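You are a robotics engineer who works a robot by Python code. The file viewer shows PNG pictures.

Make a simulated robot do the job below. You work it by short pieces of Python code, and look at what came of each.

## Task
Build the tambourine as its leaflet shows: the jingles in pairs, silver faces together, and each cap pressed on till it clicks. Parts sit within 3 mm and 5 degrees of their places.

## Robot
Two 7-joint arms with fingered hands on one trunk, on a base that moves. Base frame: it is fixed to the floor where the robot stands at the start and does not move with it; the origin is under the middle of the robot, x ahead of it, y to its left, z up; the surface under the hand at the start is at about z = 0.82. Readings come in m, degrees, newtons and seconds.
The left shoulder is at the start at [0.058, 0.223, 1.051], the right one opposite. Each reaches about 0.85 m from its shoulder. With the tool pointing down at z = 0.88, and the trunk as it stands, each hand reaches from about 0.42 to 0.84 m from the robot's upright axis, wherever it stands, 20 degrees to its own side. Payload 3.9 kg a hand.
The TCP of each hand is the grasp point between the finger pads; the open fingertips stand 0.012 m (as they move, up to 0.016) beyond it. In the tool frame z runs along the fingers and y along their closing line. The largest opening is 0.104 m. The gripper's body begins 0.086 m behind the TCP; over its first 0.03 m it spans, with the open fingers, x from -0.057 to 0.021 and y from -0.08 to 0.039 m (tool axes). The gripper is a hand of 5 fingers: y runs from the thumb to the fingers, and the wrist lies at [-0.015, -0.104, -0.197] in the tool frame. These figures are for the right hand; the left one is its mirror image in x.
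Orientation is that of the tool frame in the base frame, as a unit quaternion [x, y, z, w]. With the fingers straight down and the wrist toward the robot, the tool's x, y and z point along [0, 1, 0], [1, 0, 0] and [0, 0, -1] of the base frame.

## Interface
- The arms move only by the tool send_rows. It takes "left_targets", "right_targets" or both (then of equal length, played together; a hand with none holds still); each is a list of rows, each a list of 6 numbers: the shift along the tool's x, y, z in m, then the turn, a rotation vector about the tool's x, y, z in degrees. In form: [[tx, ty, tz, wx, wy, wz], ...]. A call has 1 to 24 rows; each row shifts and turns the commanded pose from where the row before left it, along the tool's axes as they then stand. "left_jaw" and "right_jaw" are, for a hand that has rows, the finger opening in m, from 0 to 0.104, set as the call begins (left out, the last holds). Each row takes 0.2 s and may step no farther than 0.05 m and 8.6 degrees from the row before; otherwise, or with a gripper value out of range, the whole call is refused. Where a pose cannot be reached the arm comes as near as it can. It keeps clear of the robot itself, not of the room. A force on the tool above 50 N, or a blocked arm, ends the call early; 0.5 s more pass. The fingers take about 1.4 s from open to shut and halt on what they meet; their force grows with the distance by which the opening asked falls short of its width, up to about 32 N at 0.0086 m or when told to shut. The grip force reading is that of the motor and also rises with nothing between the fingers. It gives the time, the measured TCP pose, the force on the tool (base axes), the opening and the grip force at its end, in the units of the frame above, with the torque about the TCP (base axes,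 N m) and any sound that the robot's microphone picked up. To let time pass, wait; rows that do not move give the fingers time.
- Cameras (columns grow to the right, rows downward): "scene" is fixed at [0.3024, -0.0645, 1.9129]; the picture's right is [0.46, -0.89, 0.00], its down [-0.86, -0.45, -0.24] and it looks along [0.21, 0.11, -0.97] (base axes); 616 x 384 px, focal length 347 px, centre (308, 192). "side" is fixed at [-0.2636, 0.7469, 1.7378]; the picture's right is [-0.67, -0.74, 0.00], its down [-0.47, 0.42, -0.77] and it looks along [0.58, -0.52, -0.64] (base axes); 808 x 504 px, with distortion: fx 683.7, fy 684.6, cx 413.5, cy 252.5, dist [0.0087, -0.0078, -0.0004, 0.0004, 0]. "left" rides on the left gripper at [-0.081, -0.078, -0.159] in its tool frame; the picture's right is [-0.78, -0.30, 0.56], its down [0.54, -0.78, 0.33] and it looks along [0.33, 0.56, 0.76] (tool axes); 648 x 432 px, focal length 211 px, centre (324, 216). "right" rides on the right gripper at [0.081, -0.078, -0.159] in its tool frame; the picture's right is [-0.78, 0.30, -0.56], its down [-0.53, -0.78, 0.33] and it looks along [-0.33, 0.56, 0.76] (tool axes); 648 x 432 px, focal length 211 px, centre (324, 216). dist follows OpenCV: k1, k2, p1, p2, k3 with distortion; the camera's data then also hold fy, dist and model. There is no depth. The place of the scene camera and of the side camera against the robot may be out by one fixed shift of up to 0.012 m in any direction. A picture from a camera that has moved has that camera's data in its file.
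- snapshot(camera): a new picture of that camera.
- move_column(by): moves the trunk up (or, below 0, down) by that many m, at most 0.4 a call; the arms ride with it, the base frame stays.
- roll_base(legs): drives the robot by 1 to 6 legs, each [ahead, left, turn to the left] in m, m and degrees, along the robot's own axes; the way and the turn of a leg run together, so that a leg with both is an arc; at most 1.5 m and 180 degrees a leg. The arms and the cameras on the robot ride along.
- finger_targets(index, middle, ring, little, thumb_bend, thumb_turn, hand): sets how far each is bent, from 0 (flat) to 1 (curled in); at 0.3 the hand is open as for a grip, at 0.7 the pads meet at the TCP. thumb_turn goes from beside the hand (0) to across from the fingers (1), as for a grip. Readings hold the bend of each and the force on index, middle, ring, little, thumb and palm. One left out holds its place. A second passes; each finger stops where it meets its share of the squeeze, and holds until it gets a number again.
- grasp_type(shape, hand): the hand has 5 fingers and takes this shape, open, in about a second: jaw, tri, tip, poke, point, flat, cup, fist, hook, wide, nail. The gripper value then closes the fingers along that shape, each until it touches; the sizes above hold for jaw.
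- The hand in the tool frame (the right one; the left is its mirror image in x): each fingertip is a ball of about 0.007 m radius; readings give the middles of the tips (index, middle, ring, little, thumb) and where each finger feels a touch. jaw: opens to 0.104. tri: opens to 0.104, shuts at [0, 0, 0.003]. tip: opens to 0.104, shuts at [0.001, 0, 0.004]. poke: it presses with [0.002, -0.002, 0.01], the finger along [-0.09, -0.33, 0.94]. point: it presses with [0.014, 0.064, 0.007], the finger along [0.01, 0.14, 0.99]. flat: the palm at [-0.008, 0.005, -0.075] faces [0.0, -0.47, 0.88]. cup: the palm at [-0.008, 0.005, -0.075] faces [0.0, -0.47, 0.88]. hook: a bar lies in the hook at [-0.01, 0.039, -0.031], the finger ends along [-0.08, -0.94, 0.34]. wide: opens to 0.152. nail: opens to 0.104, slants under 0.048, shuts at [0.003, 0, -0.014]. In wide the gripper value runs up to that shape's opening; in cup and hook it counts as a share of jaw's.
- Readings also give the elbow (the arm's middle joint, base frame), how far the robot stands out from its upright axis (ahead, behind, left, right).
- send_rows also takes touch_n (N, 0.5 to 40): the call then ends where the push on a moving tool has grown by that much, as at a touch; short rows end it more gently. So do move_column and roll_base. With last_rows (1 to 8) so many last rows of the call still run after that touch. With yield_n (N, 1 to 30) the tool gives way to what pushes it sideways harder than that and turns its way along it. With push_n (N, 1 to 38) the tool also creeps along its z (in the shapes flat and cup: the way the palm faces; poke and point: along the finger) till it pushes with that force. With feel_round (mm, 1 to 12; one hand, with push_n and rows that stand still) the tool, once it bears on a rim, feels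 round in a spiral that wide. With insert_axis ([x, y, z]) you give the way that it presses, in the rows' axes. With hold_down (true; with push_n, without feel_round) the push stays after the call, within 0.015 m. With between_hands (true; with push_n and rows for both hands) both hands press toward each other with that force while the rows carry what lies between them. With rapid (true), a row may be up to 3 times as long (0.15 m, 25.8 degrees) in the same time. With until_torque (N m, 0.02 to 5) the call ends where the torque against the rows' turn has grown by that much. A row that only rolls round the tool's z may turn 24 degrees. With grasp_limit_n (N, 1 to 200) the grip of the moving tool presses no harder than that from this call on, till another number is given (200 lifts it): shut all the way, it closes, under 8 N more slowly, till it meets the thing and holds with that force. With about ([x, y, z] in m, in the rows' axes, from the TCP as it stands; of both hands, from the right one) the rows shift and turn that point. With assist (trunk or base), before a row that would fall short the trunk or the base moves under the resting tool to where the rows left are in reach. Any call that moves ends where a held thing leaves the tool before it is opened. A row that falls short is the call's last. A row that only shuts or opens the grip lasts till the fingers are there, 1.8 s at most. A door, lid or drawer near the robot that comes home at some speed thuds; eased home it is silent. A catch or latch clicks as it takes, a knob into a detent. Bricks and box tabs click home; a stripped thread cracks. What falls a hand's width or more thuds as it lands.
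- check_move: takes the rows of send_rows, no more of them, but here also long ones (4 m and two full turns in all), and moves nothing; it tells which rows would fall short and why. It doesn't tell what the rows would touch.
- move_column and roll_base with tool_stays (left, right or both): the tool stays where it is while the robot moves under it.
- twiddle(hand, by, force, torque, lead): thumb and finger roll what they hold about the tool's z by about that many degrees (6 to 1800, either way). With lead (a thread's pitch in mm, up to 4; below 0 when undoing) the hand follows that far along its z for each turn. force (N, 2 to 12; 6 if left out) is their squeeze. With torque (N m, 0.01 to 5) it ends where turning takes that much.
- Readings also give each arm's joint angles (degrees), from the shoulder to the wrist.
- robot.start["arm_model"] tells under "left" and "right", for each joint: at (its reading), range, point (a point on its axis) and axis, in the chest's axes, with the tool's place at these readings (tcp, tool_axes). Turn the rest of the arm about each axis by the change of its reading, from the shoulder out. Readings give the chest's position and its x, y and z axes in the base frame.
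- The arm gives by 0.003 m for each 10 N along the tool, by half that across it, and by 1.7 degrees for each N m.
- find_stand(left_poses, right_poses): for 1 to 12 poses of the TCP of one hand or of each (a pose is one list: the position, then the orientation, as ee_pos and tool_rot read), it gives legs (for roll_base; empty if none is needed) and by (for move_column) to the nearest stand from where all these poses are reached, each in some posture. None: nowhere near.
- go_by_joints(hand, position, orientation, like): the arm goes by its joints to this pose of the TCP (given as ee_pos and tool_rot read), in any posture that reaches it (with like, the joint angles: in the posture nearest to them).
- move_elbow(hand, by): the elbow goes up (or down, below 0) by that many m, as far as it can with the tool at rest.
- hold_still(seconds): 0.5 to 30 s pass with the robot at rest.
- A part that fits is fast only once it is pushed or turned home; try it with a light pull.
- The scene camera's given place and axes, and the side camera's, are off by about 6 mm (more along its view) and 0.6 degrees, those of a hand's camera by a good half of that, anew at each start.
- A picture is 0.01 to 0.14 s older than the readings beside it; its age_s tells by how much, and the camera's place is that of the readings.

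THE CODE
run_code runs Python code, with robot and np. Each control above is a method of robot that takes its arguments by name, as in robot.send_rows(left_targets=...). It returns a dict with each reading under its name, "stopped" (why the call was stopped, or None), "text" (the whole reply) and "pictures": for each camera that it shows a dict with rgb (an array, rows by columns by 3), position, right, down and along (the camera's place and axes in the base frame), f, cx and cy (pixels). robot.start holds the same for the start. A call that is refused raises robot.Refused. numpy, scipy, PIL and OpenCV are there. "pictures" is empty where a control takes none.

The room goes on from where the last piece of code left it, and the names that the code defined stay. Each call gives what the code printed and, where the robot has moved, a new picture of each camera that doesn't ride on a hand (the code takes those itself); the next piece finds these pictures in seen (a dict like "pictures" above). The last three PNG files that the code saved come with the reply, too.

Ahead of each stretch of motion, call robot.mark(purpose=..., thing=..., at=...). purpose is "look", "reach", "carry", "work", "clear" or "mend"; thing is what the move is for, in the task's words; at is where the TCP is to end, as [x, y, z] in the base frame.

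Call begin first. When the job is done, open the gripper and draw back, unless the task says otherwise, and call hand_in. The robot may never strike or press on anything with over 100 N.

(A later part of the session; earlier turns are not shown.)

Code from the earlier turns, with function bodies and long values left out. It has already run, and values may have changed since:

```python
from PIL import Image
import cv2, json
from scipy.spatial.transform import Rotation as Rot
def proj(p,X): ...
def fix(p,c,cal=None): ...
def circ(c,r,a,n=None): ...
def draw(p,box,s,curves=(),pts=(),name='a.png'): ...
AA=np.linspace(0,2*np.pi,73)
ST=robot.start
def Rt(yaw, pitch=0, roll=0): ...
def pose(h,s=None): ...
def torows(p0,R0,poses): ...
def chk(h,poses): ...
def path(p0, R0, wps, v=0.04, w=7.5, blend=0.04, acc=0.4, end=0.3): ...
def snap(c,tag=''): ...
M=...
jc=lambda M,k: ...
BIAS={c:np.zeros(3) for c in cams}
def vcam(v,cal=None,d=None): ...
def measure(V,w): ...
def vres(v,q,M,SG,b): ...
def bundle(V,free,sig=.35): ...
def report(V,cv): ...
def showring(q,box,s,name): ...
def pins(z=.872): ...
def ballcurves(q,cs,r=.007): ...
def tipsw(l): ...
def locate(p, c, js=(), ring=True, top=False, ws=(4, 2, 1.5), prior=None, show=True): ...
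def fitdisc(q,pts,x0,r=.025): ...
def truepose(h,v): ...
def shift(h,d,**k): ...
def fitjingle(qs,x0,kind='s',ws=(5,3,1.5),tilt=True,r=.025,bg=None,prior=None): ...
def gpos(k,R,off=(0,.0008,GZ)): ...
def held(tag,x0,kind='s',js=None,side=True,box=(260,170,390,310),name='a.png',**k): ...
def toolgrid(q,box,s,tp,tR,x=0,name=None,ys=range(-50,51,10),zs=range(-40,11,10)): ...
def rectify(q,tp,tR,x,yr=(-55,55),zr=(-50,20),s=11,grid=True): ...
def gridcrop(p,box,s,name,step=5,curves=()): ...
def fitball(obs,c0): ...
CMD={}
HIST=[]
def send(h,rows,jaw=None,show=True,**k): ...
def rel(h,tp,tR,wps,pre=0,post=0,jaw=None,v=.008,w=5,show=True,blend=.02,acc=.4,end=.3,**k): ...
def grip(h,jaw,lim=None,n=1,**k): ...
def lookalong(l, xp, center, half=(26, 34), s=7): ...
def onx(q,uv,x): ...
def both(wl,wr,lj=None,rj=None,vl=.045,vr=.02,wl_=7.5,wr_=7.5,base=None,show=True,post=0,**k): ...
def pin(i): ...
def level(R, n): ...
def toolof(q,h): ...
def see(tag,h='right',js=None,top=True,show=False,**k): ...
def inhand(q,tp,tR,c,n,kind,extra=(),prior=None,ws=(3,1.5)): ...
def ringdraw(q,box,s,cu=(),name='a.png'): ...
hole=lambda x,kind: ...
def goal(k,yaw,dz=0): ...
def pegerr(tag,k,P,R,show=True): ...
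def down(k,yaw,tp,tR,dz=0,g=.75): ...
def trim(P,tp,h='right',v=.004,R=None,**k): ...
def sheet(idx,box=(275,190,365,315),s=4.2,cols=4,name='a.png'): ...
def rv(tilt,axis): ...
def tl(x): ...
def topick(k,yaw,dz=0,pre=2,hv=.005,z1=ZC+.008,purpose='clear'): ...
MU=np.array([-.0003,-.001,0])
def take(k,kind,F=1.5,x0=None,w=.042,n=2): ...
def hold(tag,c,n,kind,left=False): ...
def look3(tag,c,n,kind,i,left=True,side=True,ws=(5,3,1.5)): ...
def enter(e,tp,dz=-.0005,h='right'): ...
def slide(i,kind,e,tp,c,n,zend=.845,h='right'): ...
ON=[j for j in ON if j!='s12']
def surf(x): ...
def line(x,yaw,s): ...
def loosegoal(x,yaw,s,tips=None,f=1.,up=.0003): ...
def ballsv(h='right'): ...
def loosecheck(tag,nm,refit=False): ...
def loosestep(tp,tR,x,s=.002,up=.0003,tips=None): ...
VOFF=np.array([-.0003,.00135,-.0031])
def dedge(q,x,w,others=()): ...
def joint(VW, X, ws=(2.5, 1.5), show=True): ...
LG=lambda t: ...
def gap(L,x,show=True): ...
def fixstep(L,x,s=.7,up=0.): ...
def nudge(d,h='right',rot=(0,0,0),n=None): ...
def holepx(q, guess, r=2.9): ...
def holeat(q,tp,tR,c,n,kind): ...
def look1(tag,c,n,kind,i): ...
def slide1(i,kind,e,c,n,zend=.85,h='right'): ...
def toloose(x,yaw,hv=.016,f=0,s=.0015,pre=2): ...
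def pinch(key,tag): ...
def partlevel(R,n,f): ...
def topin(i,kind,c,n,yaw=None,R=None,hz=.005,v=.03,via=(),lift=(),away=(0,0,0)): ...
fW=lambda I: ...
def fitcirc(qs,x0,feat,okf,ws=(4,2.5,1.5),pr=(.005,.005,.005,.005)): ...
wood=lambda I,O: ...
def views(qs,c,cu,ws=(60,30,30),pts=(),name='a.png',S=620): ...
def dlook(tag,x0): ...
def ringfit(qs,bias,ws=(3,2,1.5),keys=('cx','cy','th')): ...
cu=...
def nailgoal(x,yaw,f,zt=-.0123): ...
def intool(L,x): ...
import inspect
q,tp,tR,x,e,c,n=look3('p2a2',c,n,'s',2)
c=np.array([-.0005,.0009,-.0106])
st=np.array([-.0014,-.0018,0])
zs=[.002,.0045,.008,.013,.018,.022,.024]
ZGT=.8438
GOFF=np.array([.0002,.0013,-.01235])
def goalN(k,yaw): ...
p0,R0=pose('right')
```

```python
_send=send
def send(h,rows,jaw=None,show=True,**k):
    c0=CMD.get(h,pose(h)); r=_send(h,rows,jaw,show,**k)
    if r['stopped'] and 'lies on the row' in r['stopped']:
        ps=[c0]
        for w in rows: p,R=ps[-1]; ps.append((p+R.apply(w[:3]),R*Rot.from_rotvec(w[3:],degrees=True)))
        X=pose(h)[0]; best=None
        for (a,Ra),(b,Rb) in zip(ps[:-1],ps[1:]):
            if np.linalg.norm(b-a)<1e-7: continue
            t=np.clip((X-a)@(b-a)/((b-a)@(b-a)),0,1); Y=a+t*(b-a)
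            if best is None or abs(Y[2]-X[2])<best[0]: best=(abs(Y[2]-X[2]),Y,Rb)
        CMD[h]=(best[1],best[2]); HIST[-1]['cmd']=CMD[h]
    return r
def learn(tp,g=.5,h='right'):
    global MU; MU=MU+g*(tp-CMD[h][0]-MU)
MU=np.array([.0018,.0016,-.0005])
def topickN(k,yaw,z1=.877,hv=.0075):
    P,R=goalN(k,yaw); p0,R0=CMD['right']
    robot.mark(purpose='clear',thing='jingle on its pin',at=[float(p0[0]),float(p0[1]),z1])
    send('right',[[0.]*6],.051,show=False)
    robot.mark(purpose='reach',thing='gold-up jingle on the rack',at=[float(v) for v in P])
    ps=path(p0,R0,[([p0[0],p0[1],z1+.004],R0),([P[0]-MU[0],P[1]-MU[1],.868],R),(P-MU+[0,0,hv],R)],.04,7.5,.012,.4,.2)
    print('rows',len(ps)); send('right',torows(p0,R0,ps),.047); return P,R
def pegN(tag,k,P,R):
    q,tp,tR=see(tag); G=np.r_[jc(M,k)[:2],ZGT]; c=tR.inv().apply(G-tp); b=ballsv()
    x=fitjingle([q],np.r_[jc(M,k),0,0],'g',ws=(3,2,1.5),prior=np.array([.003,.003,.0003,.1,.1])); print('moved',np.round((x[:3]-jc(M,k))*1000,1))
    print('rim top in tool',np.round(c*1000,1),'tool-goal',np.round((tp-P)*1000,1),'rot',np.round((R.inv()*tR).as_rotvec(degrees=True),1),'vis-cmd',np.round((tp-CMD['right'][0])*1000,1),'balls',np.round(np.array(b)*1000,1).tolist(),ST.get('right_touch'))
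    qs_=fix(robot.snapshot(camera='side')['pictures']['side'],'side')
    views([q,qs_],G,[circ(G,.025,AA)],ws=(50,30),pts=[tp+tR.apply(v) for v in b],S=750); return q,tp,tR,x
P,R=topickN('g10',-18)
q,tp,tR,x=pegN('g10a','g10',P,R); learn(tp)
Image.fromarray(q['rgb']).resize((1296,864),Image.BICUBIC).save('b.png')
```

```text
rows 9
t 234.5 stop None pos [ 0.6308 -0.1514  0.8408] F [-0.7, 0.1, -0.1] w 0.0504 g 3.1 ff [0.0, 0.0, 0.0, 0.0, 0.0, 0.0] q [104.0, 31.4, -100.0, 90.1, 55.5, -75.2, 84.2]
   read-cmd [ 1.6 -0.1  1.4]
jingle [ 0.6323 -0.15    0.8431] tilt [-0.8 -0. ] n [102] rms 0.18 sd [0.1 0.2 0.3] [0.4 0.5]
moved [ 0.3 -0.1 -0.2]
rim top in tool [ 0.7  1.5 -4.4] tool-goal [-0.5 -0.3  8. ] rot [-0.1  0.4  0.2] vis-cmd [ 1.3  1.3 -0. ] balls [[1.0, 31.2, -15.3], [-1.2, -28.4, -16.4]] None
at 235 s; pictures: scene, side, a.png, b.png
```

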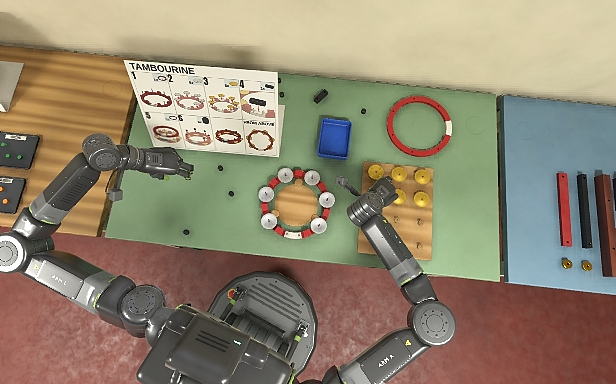

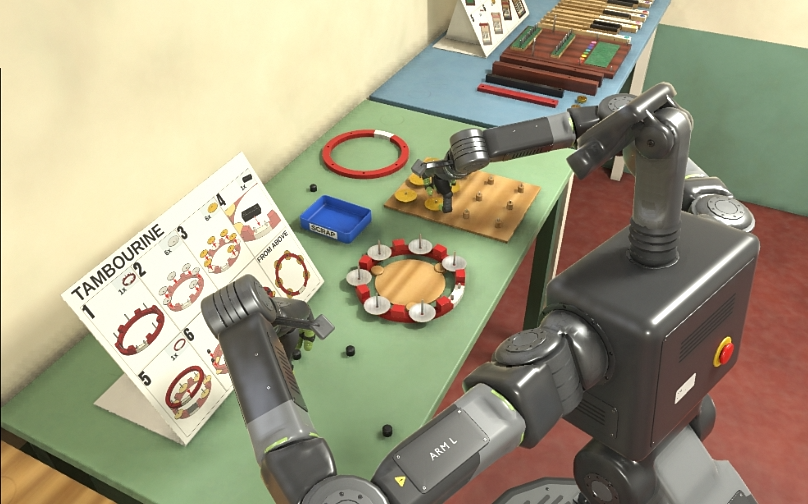

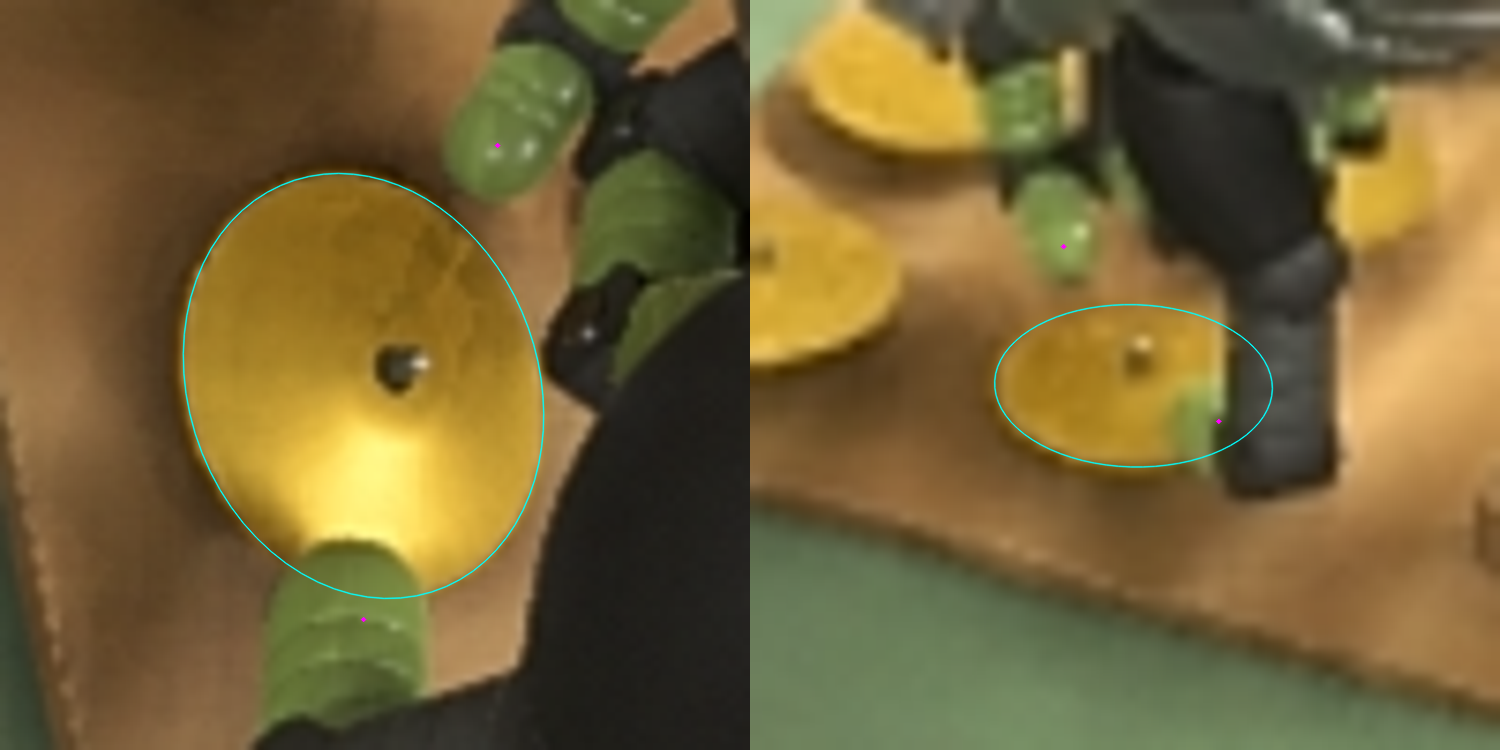

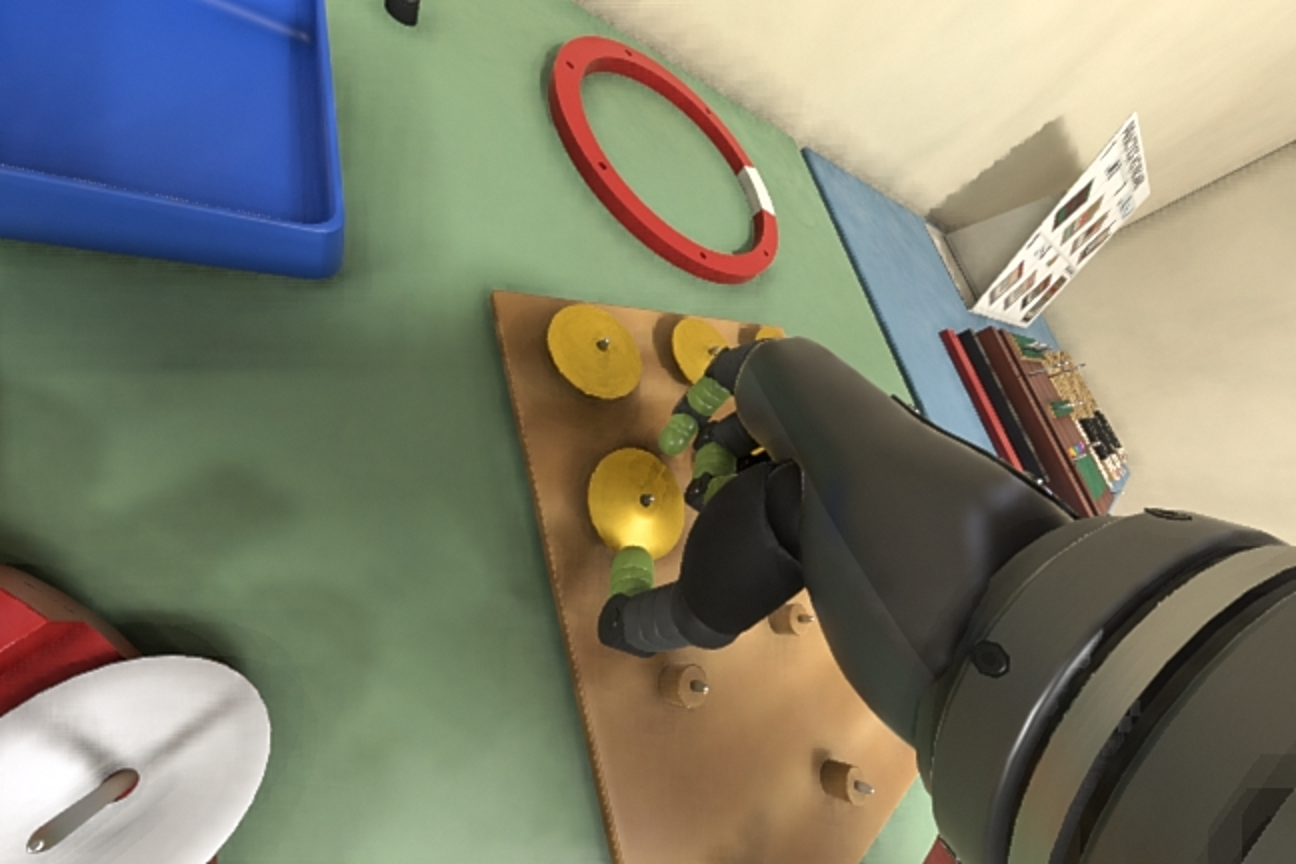

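```python
r=robot.snapshot(camera='right'); print([k for k in r.keys()]); print(r['text'][:1500])
print(ST['text'][:2500])
```

```text
['stopped', 'text', 'taken', 'pictures']
taken
clock: 234.5
left_ee_pos: [0.3811, 0.3902, 0.9436]
left_tool_rot: [0.954, 0.3, -0.001, -0.002]
left_ft_force: [-0.6, -0.3, 0.3]
left_ft_torque: [-0.02, 0.01, 0.0]
left_gripper_width: 0.044
left_grasp_force: 0.2
left_shape: tri
left_bend: [0.53, 0.54, 0.95, 0.96, 0.53, 1.0]
left_finger forces: [0.1, 0.0, 0.0, 0.0, 0.0, 0.1]
left_fingertips: [[-0.0078, 0.0289, 0.0042], [0.0088, 0.0294, 0.0037], [0.0251, -0.0063, -0.0552], [0.0376, -0.0079, -0.0619], [-0.0003, -0.0306, 0.0027]]
left_joint angles: [69.0, 96.6, -45.8, 111.5, 121.0, -72.6, -39.2]
left_elbow: [0.0436, 0.5519, 1.0799]
right_ee_pos: [0.6308, -0.1514, 0.8408]
right_tool_rot: [0.81, 0.586, 0.01, 0.007]
right_ft_force: [-0.7, 0.1, -0.1]
right_ft_torque: [-0.01, 0.0, -0.01]
right_gripper_width: 0.0504
right_grasp_force: 3.1
right_shape: nail
right_bend: [0.61, 0.97, 0.99, 0.99, 0.39, 1.0]
right_finger forces: [0.0, 0.0, 0.0, 0.0, 0.0, 0.0]
right_fingertips: [[0.0013, 0.0298, -0.0122], [-0.0093, -0.0034, -0.0533], [-0.0244, -0.0058, -0.0608], [-0.0366, -0.0069, -0.066], [-0.0009, -0.0298, -0.0133]]
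right_joint angles: [104.0, 31.4, -100.0, 90.1, 55.5, -75.2, 84.2]
right_elbow: [0.3434, -0.3763, 1.0728]
right joints allow a turn about the tool's z of: [100.0, -130.0]
trunk travel left (down, up): [-0.177, 0.214]
robot x, y, heading: [-0.0033, -0.0019, 0.0]
stands out: [0.697, 0.423, 0.614, 0.447]
chest position: [0.0184, 0.0012, 1.0603]
chest axes: [[0.9865, -0.0002, -0.1636], [0.0, 1.0, -0.0013], [0.1636, 0.0013, 0.9865]]
at 235 s; pictures: none, as the robot has not moved
```

```python
ims=[]
for t in ('A3at','g10a','A3l'):
    L=LG(t); a,b=toolof(L['q'],'right'); B=[a+b.apply(L['tips'][i]+VOFF) for i in (0,4)]; print(t,L['tips'][[0,4]]*1000)
    im=draw(L['q'],(290,195,360,305),8,pts=B,name=None)
    for v in range(200,305,10): cv2.line(im,(0,(v-195)*8),(560,(v-195)*8),(255,255,255),1)
    ims.append(im)
Image.fromarray(np.hstack(ims)).save('a.png')
```

```text
A3at [[ -0.2  32.2 -11.7]
 [ -0.6 -32.7 -12.7]]
g10a [[  1.3  29.8 -12.2]
 [ -0.9 -29.8 -13.3]]
A3l [[  1.   28.8 -13.7]
 [  1.1 -29.  -14.4]]
at 235 s; pictures: a.png
```

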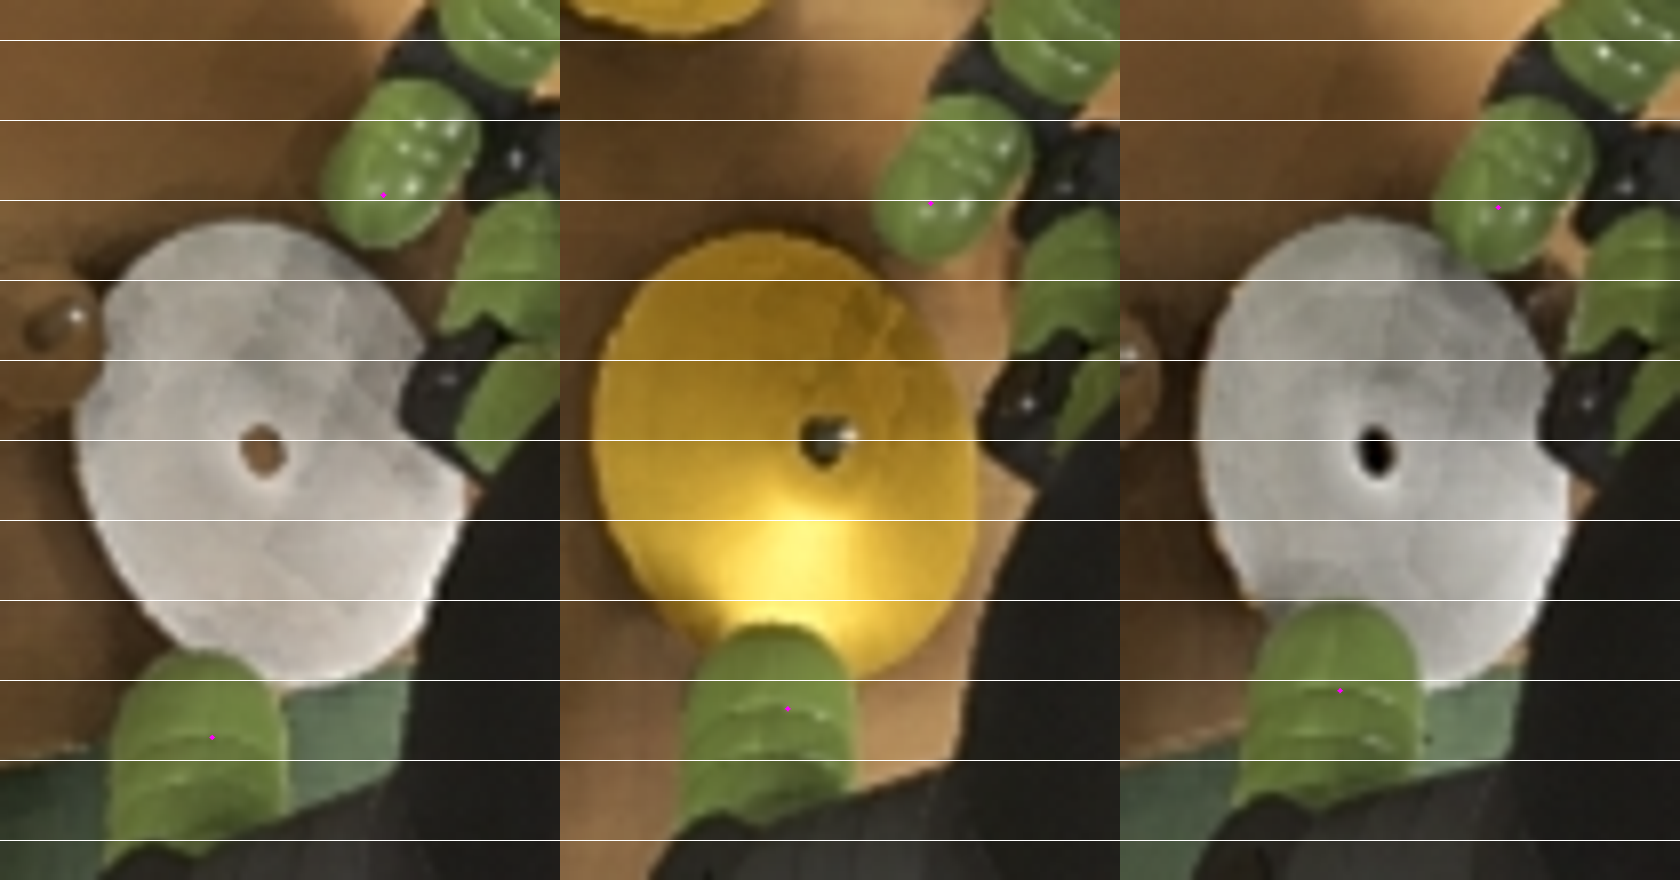

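```python
P[:2]+=[.0002,-.0001]
p0,R0=CMD['right']; st=(P-tp)*[1,1,0]+[0,0,-.0045]
r=send('right',torows(p0,R0,[(p0+st*f,R0) for f in ([.6,.6,.15],[1,1,.5],[1,1,.85],[1,1,1])]),.0478)
q,tp,tR,x=pegN('g10b','g10',P,R); learn(tp)
```

```text
t 235.6 stop None pos [ 0.633  -0.1487  0.8354] F [-0.3, 0.2, 0.1] w 0.0476 g 0.0 ff [0.1, 0.1, 0.0, 0.1, 0.0, 0.1] q [103.4, 31.3, -100.1, 89.7, 55.1, -74.8, 84.3]
   read-cmd [3.1 2.4 0.5]
jingle [ 0.6323 -0.15    0.8431] tilt [-1.4  0.7] n [98] rms 0.23 sd [0.1 0.2 0.3] [0.4 0.5]
moved [ 0.3 -0.2 -0.1]
rim top in tool [ 0.   0.4 -9.3] tool-goal [0.6 0.1 3. ] rot [-0.1  0.4  0.2] vis-cmd [ 2.   1.4 -0.5] balls [[0.5, 32.7, -17.3], [0.7, -28.7, -16.8]] None
at 236 s; pictures: scene, side, a.png
```

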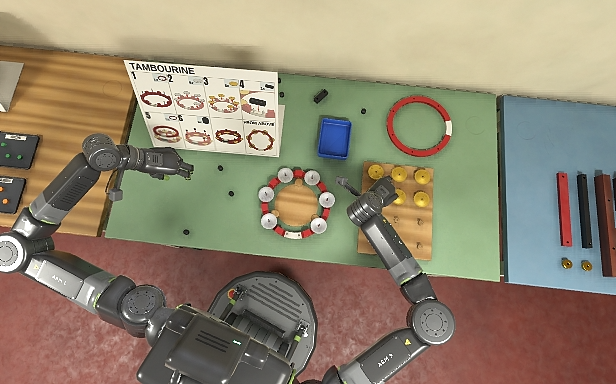

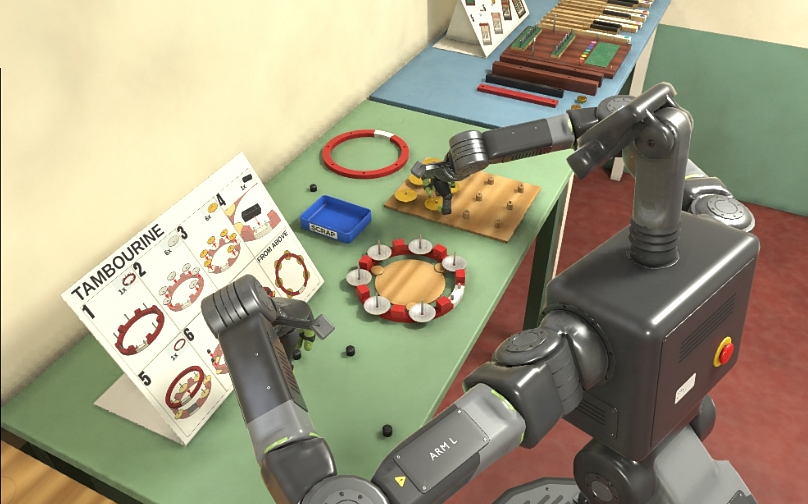

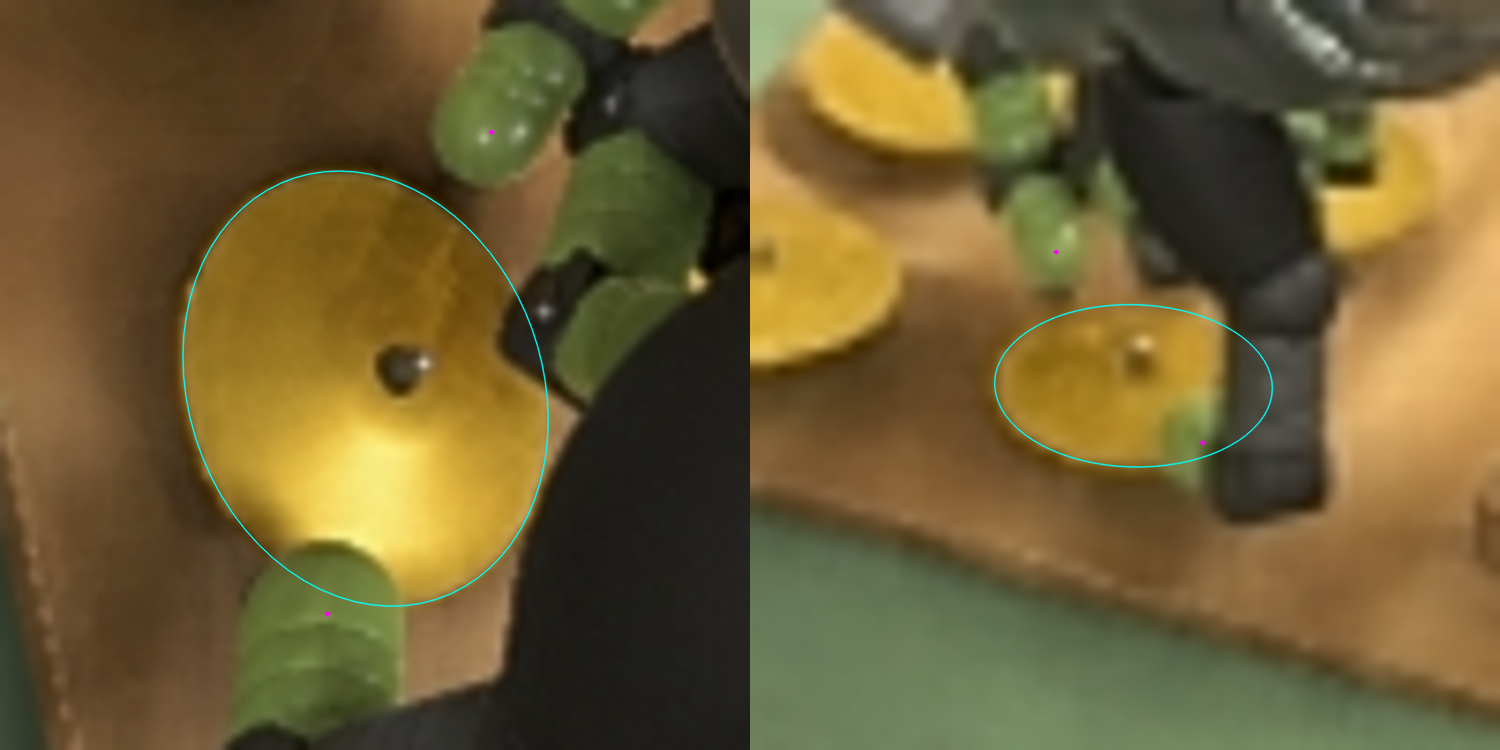

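```python
r=send('right',[[0,-.0006,.0008,.4,0,0]]*2+[[0,0,.0008,0,0,0]]*2+[[0,0,.0006,0,0,0]]*3,touch_n=1.5)
q,tp,tR,x=pegN('g10c','g10',P,R)
```

```text
t 237.3 stop None pos [ 0.6311 -0.15    0.8301] F [0.5, 0.6, -0.1] w 0.0481 g 0.1 ff [0.0, 0.1, 0.1, 0.0, 0.0, 0.0] q [103.0, 31.2, -100.0, 89.5, 55.6, -74.9, 83.9]
   read-cmd [2.3 0.7 0.2]
jingle [ 0.6323 -0.1501  0.843 ] tilt [-0.5  0.1] n [90] rms 0.26 sd [0.1 0.2 0.3] [0.5 0.5]
moved [ 0.3 -0.2 -0.2]
rim top in tool [  1.    2.6 -13.9] tool-goal [-1.9 -0.2 -1.5] rot [0.7 0.1 0.2] vis-cmd [0.5 0.8 0. ] balls [[0.5, 32.7, -17.3], [0.7, -28.7, -16.8]] None
at 237 s; pictures: scene, side, a.png
```

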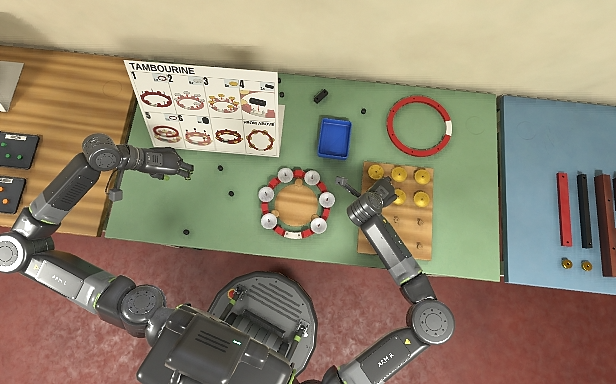

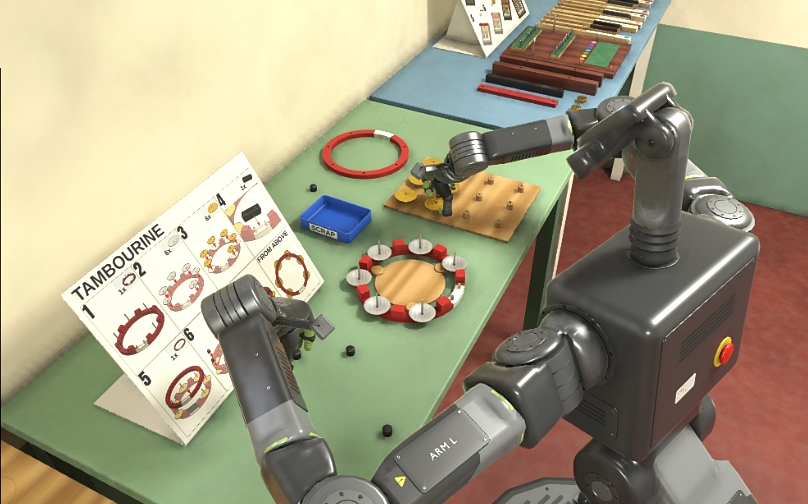

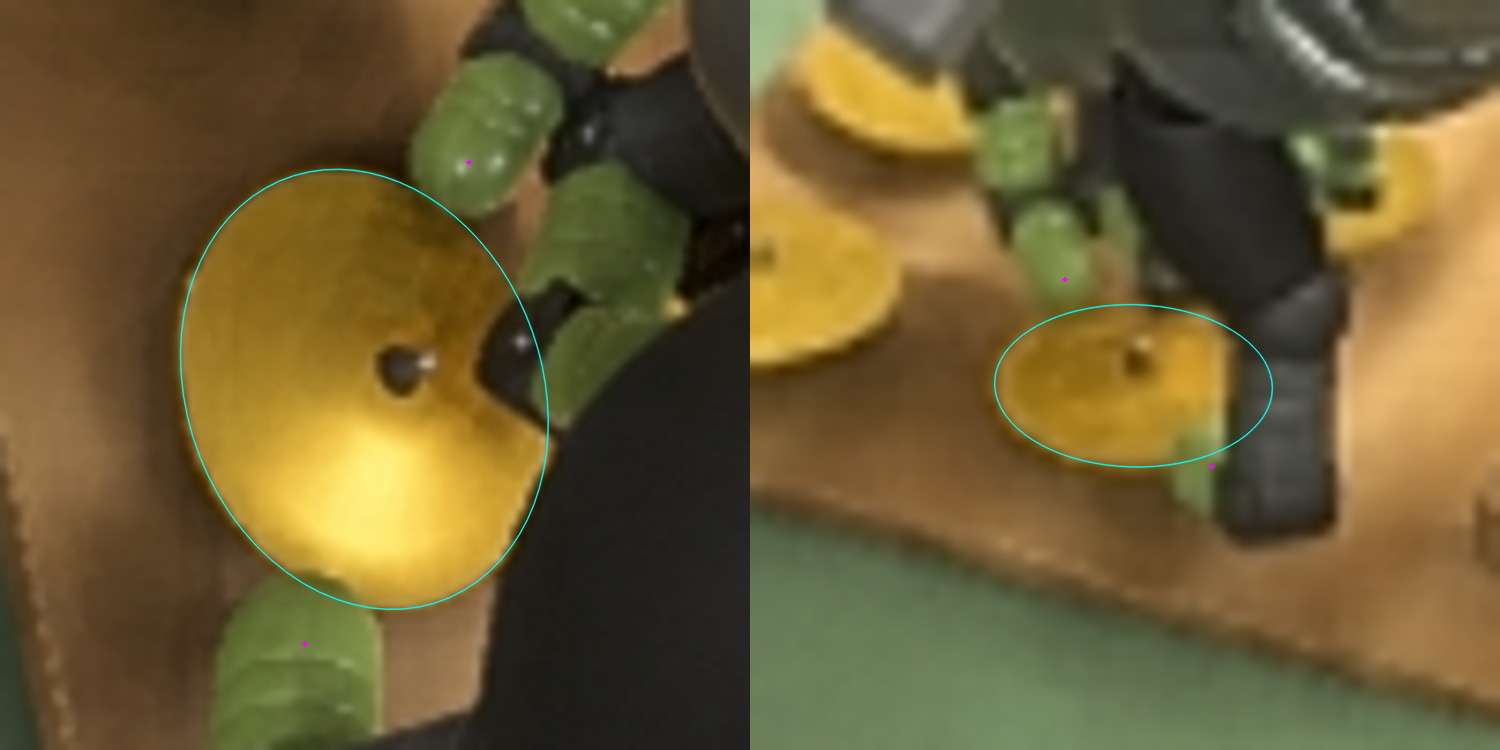

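```python
r=send('right',[[.0003,.001,0,0,0,0]]+[[0.]*6]*2,.037,grasp_limit_n=3)
q,tp,tR,x=pegN('g10d','g10',P,R); print(ST['right_fingertips'])
```

```text
t 238.3 stop None pos [ 0.6316 -0.151   0.831 ] F [0.6, 0.1, 3.2] w 0.0423 g 3.2 ff [3.7, 0.0, 0.0, 0.1, 3.6, 0.0] q [103.0, 31.1, -99.9, 89.0, 55.7, -74.8, 83.6]
   read-cmd [ 1.8 -0.2  1.1]
jingle [ 0.6323 -0.1495  0.8432] tilt [-0.1 -0.8] n [85] rms 0.28 sd [0.1 0.2 0.3] [0.5 0.6]
moved [ 0.2  0.3 -0.1]
rim top in tool [  0.8   1.2 -12.9] tool-goal [-0.4 -0.4 -0.5] rot [0.8 0.2 0.2] vis-cmd [0.9 0.6 1. ] balls [[0.9, 30.2, -17.8], [1.0, -28.0, -18.1]] [[0.0001, 0.0247, -0.0092], None, None, None, [0.002, -0.024, -0.0089]]
[[0.0012, 0.0289, -0.0147], [-0.0094, -0.0038, -0.0514], [-0.0254, -0.0072, -0.0589], [-0.0358, -0.0082, -0.0641], [0.0013, -0.0293, -0.015]]
at 238 s; pictures: scene, side, a.png
```

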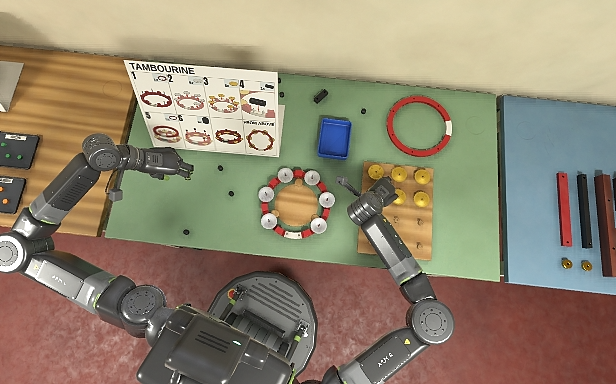

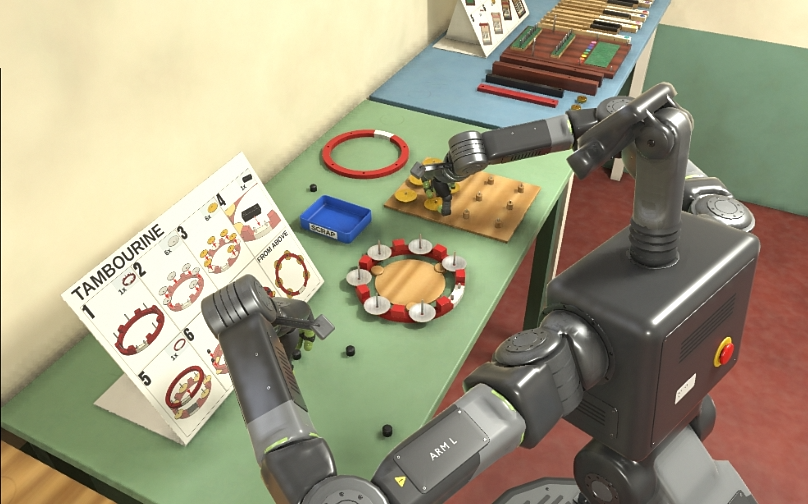

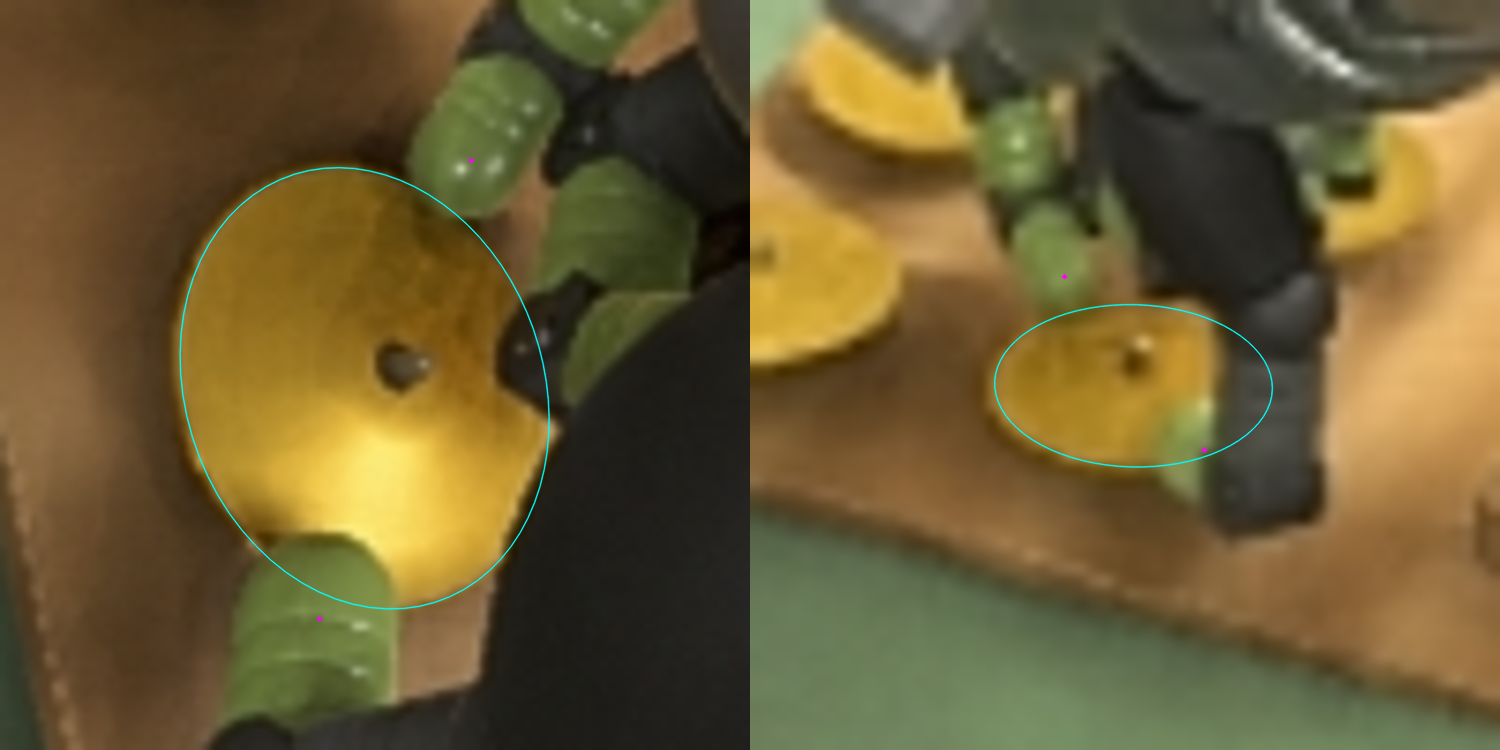

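```python
robot.mark(purpose='carry',thing='gold-up jingle onto pin 2',at=[float(v) for v in pin(2)[:2]]+[.842])
p0,R0=CMD['right']; zs=np.cumsum([.0007]*5+[.001,.001])
r=send('right',torows(p0,R0,[(p0+[0,0,z],R0) for z in zs]))
print(ST.get('right_touch'),ST['right_fingertips']); ON.remove('g10')
q,tp,tR,x,c,n=hold('g10l',np.array([0,.0012,-.011]),np.array([0,0,-1.]),'g')
```

```text
t 240.0 stop None pos [ 0.6316 -0.1498  0.8344] F [0.3, -0.1, -0.1] w 0.0422 g 3.2 ff [4.7, 0.0, 0.1, 0.0, 4.0, 0.1] q [103.3, 31.1, -99.6, 89.1, 56.0, -75.2, 83.4]
   read-cmd [ 1.8  1.  -1. ]
[[-0.0014, 0.0241, -0.0069], None, None, None, [0.0044, -0.0249, -0.0073]] [[0.0013, 0.0287, -0.014], [-0.0085, -0.004, -0.0539], [-0.0251, -0.0056, -0.0612], [-0.0375, -0.0067, -0.0665], [0.0006, -0.0275, -0.0146]]
jingle [ 0.6326 -0.1496  0.846 ] tilt [-0.2 -0.5] n [81, 81] rms 0.29 sd [0.2 0.2 0.3] [0.5 0.5]
in tool [  0.7   1.2 -11.5] [ 0.004 -0.001 -1.   ] tilt 0.5 axis -113.5 vis-cmd [ 1.5  0.9 -1. ]
at 240 s; pictures: scene, side, a.png, b.png
```

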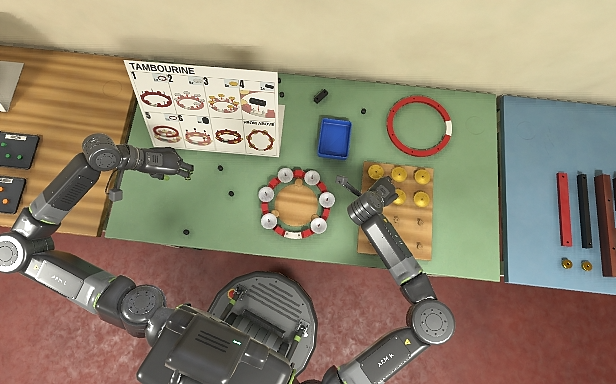

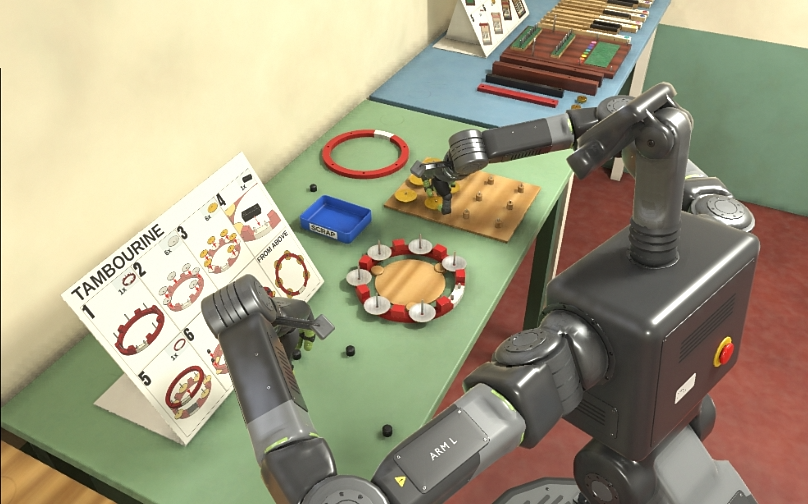

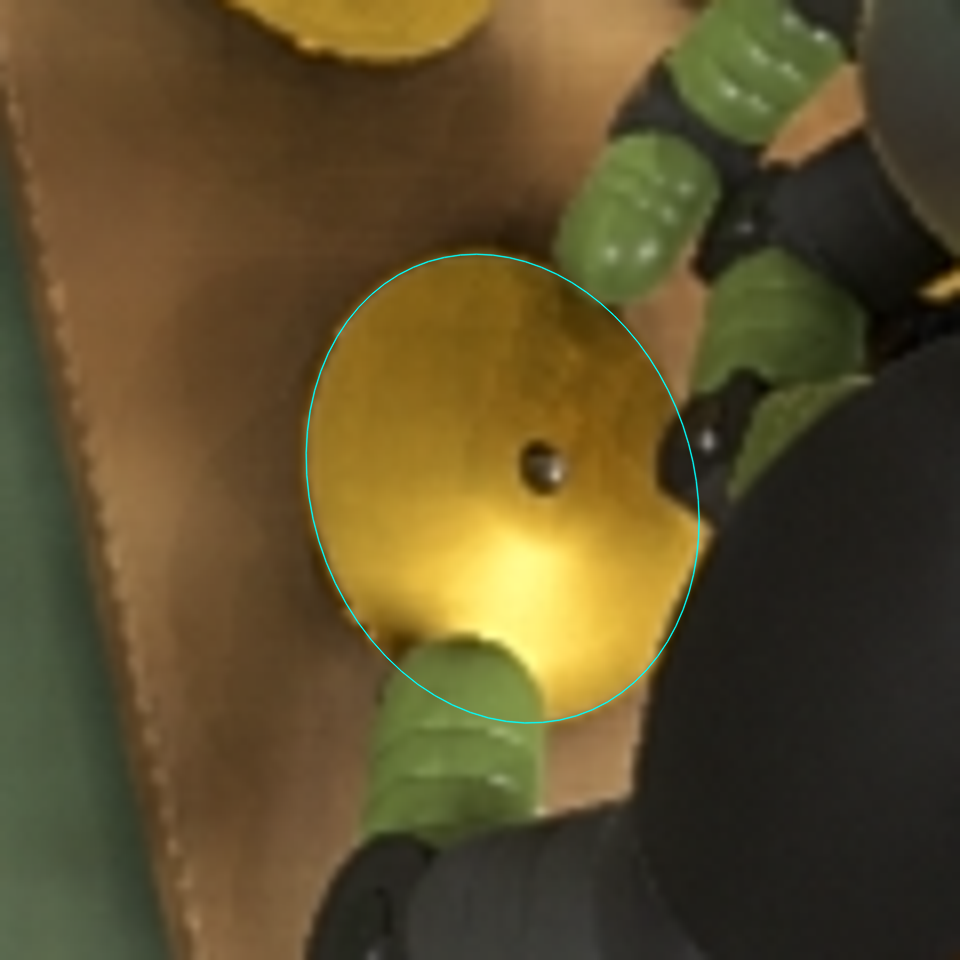

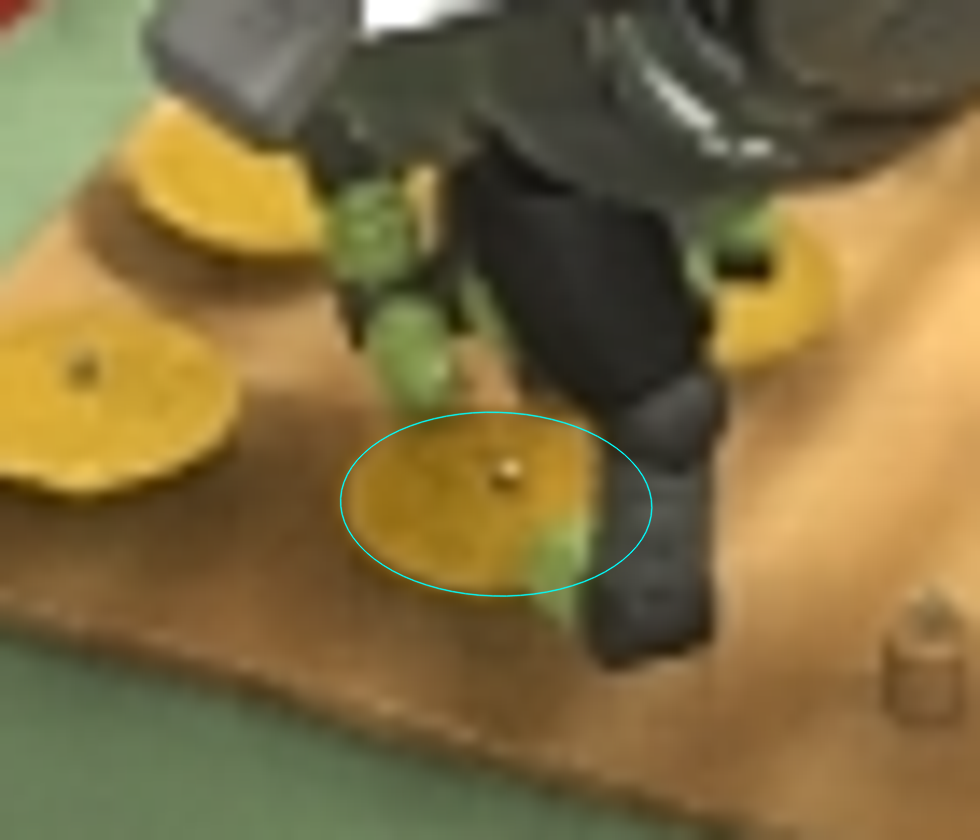

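```python
sd_=fix(robot.snapshot(camera='side')['pictures']['side'],'side'); sc_=fix(robot.snapshot(camera='scene')['pictures']['scene'],'scene')
pl_=snap('left','rl')
qa=locate(LG('g10a')['p'],'right',ON+['g10'],ring=False,top=True)[0]; qb=locate(LG('A3pre')['p'],'right',ON+['g10'],ring=False,top=True)[0]
qs2=locate(robot.snapshot(camera='side')['pictures']['side'],'side',[j for j in ON],ring=False,top=True)[0]
for nm,qq,bb in (('side+scene',[sd_,sc_],[BIAS['side'][2],BIAS['scene'][2]]),('side',[sd_],[BIAS['side'][2]]),('scene',[sc_],[BIAS['scene'][2]]),('left',[fix(pl_,'left')],[BIAS['left'][2]]),('right',[qa],[BIAS['right'][2]]),('rightold',[qb],[BIAS['right'][2]])):
    print(nm,end=' '); m=ringfit(qq,bb)
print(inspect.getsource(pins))
cu=[np.array([pin(i),pin(i)-[0,0,.03]]) for i in range(1,7)]
draw(sd_,(340,225,480,330),10,cu,name='a.png'); draw(qa,(0,300,150,432),8,cu,name='b.png'); print(proj(fix(pl_,'left'),np.array([pin(i) for i in range(1,7)])))
```

```text
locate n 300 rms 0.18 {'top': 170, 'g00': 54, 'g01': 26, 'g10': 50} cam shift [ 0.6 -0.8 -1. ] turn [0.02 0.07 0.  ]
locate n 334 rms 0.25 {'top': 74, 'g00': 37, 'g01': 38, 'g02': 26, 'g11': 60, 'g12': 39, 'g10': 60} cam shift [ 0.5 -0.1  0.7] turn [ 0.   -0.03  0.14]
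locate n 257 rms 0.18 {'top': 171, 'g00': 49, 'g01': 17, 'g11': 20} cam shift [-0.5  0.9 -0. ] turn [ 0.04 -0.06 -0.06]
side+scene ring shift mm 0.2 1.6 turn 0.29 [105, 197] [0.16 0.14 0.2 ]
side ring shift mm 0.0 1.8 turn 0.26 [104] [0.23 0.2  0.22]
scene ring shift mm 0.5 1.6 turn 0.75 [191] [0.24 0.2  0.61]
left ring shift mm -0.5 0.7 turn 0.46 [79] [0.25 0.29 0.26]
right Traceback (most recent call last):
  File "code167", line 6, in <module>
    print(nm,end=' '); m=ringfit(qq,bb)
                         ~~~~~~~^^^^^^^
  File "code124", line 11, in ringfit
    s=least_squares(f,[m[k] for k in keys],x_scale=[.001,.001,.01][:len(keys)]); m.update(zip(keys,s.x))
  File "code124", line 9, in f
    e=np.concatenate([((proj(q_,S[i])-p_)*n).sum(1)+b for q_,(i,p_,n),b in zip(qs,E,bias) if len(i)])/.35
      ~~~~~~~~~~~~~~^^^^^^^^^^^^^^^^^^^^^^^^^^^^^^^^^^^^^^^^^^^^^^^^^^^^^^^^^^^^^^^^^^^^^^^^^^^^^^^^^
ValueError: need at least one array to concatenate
at 240 s; pictures: none, as the robot has not moved
```

```python
for t in ('A2prel','A3prel','A3gl','p2a2l','rl'):
    print(t,end=' '); m=ringfit([fix(LG(t)['p'],'left')],[BIAS['left'][2]])
print('right before',end=' '); m=ringfit([qb],[BIAS['right'][2]])
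cu=[np.array([pin(i),pin(i)-[0,0,.03]]) for i in range(1,7)]
draw(sd_,(340,225,480,330),10,cu,name='a.png'); draw(qa,(0,300,150,432),8,cu,name='b.png'); print(proj(fix(pl_,'left'),np.array([pin(i) for i in range(1,7)])))
```

```text
A2prel ring shift mm -0.7 -0.6 turn 0.19 [97] [0.26 0.28 0.27]
A3prel ring shift mm -0.6 -0.6 turn -0.07 [96] [0.26 0.28 0.27]
A3gl ring shift mm -1.3 0.5 turn 0.22 [92] [0.27 0.29 0.29]
p2a2l ring shift mm -1.4 -0.4 turn 0.06 [81] [0.28 0.29 0.28]
rl ring shift mm -0.5 0.7 turn 0.46 [79] [0.25 0.29 0.26]
right before ring shift mm -0.6 -0.1 turn -3.11 [14] [ 0.98  2.08 15.34]
[[357.7704  34.9447]
 [320.9593  59.5607]
 [298.3168  93.885 ]
 [300.9829 120.2174]
 [333.5783 119.1456]
 [376.8402  81.4201]]
at 240 s; pictures: a.png, b.png
```

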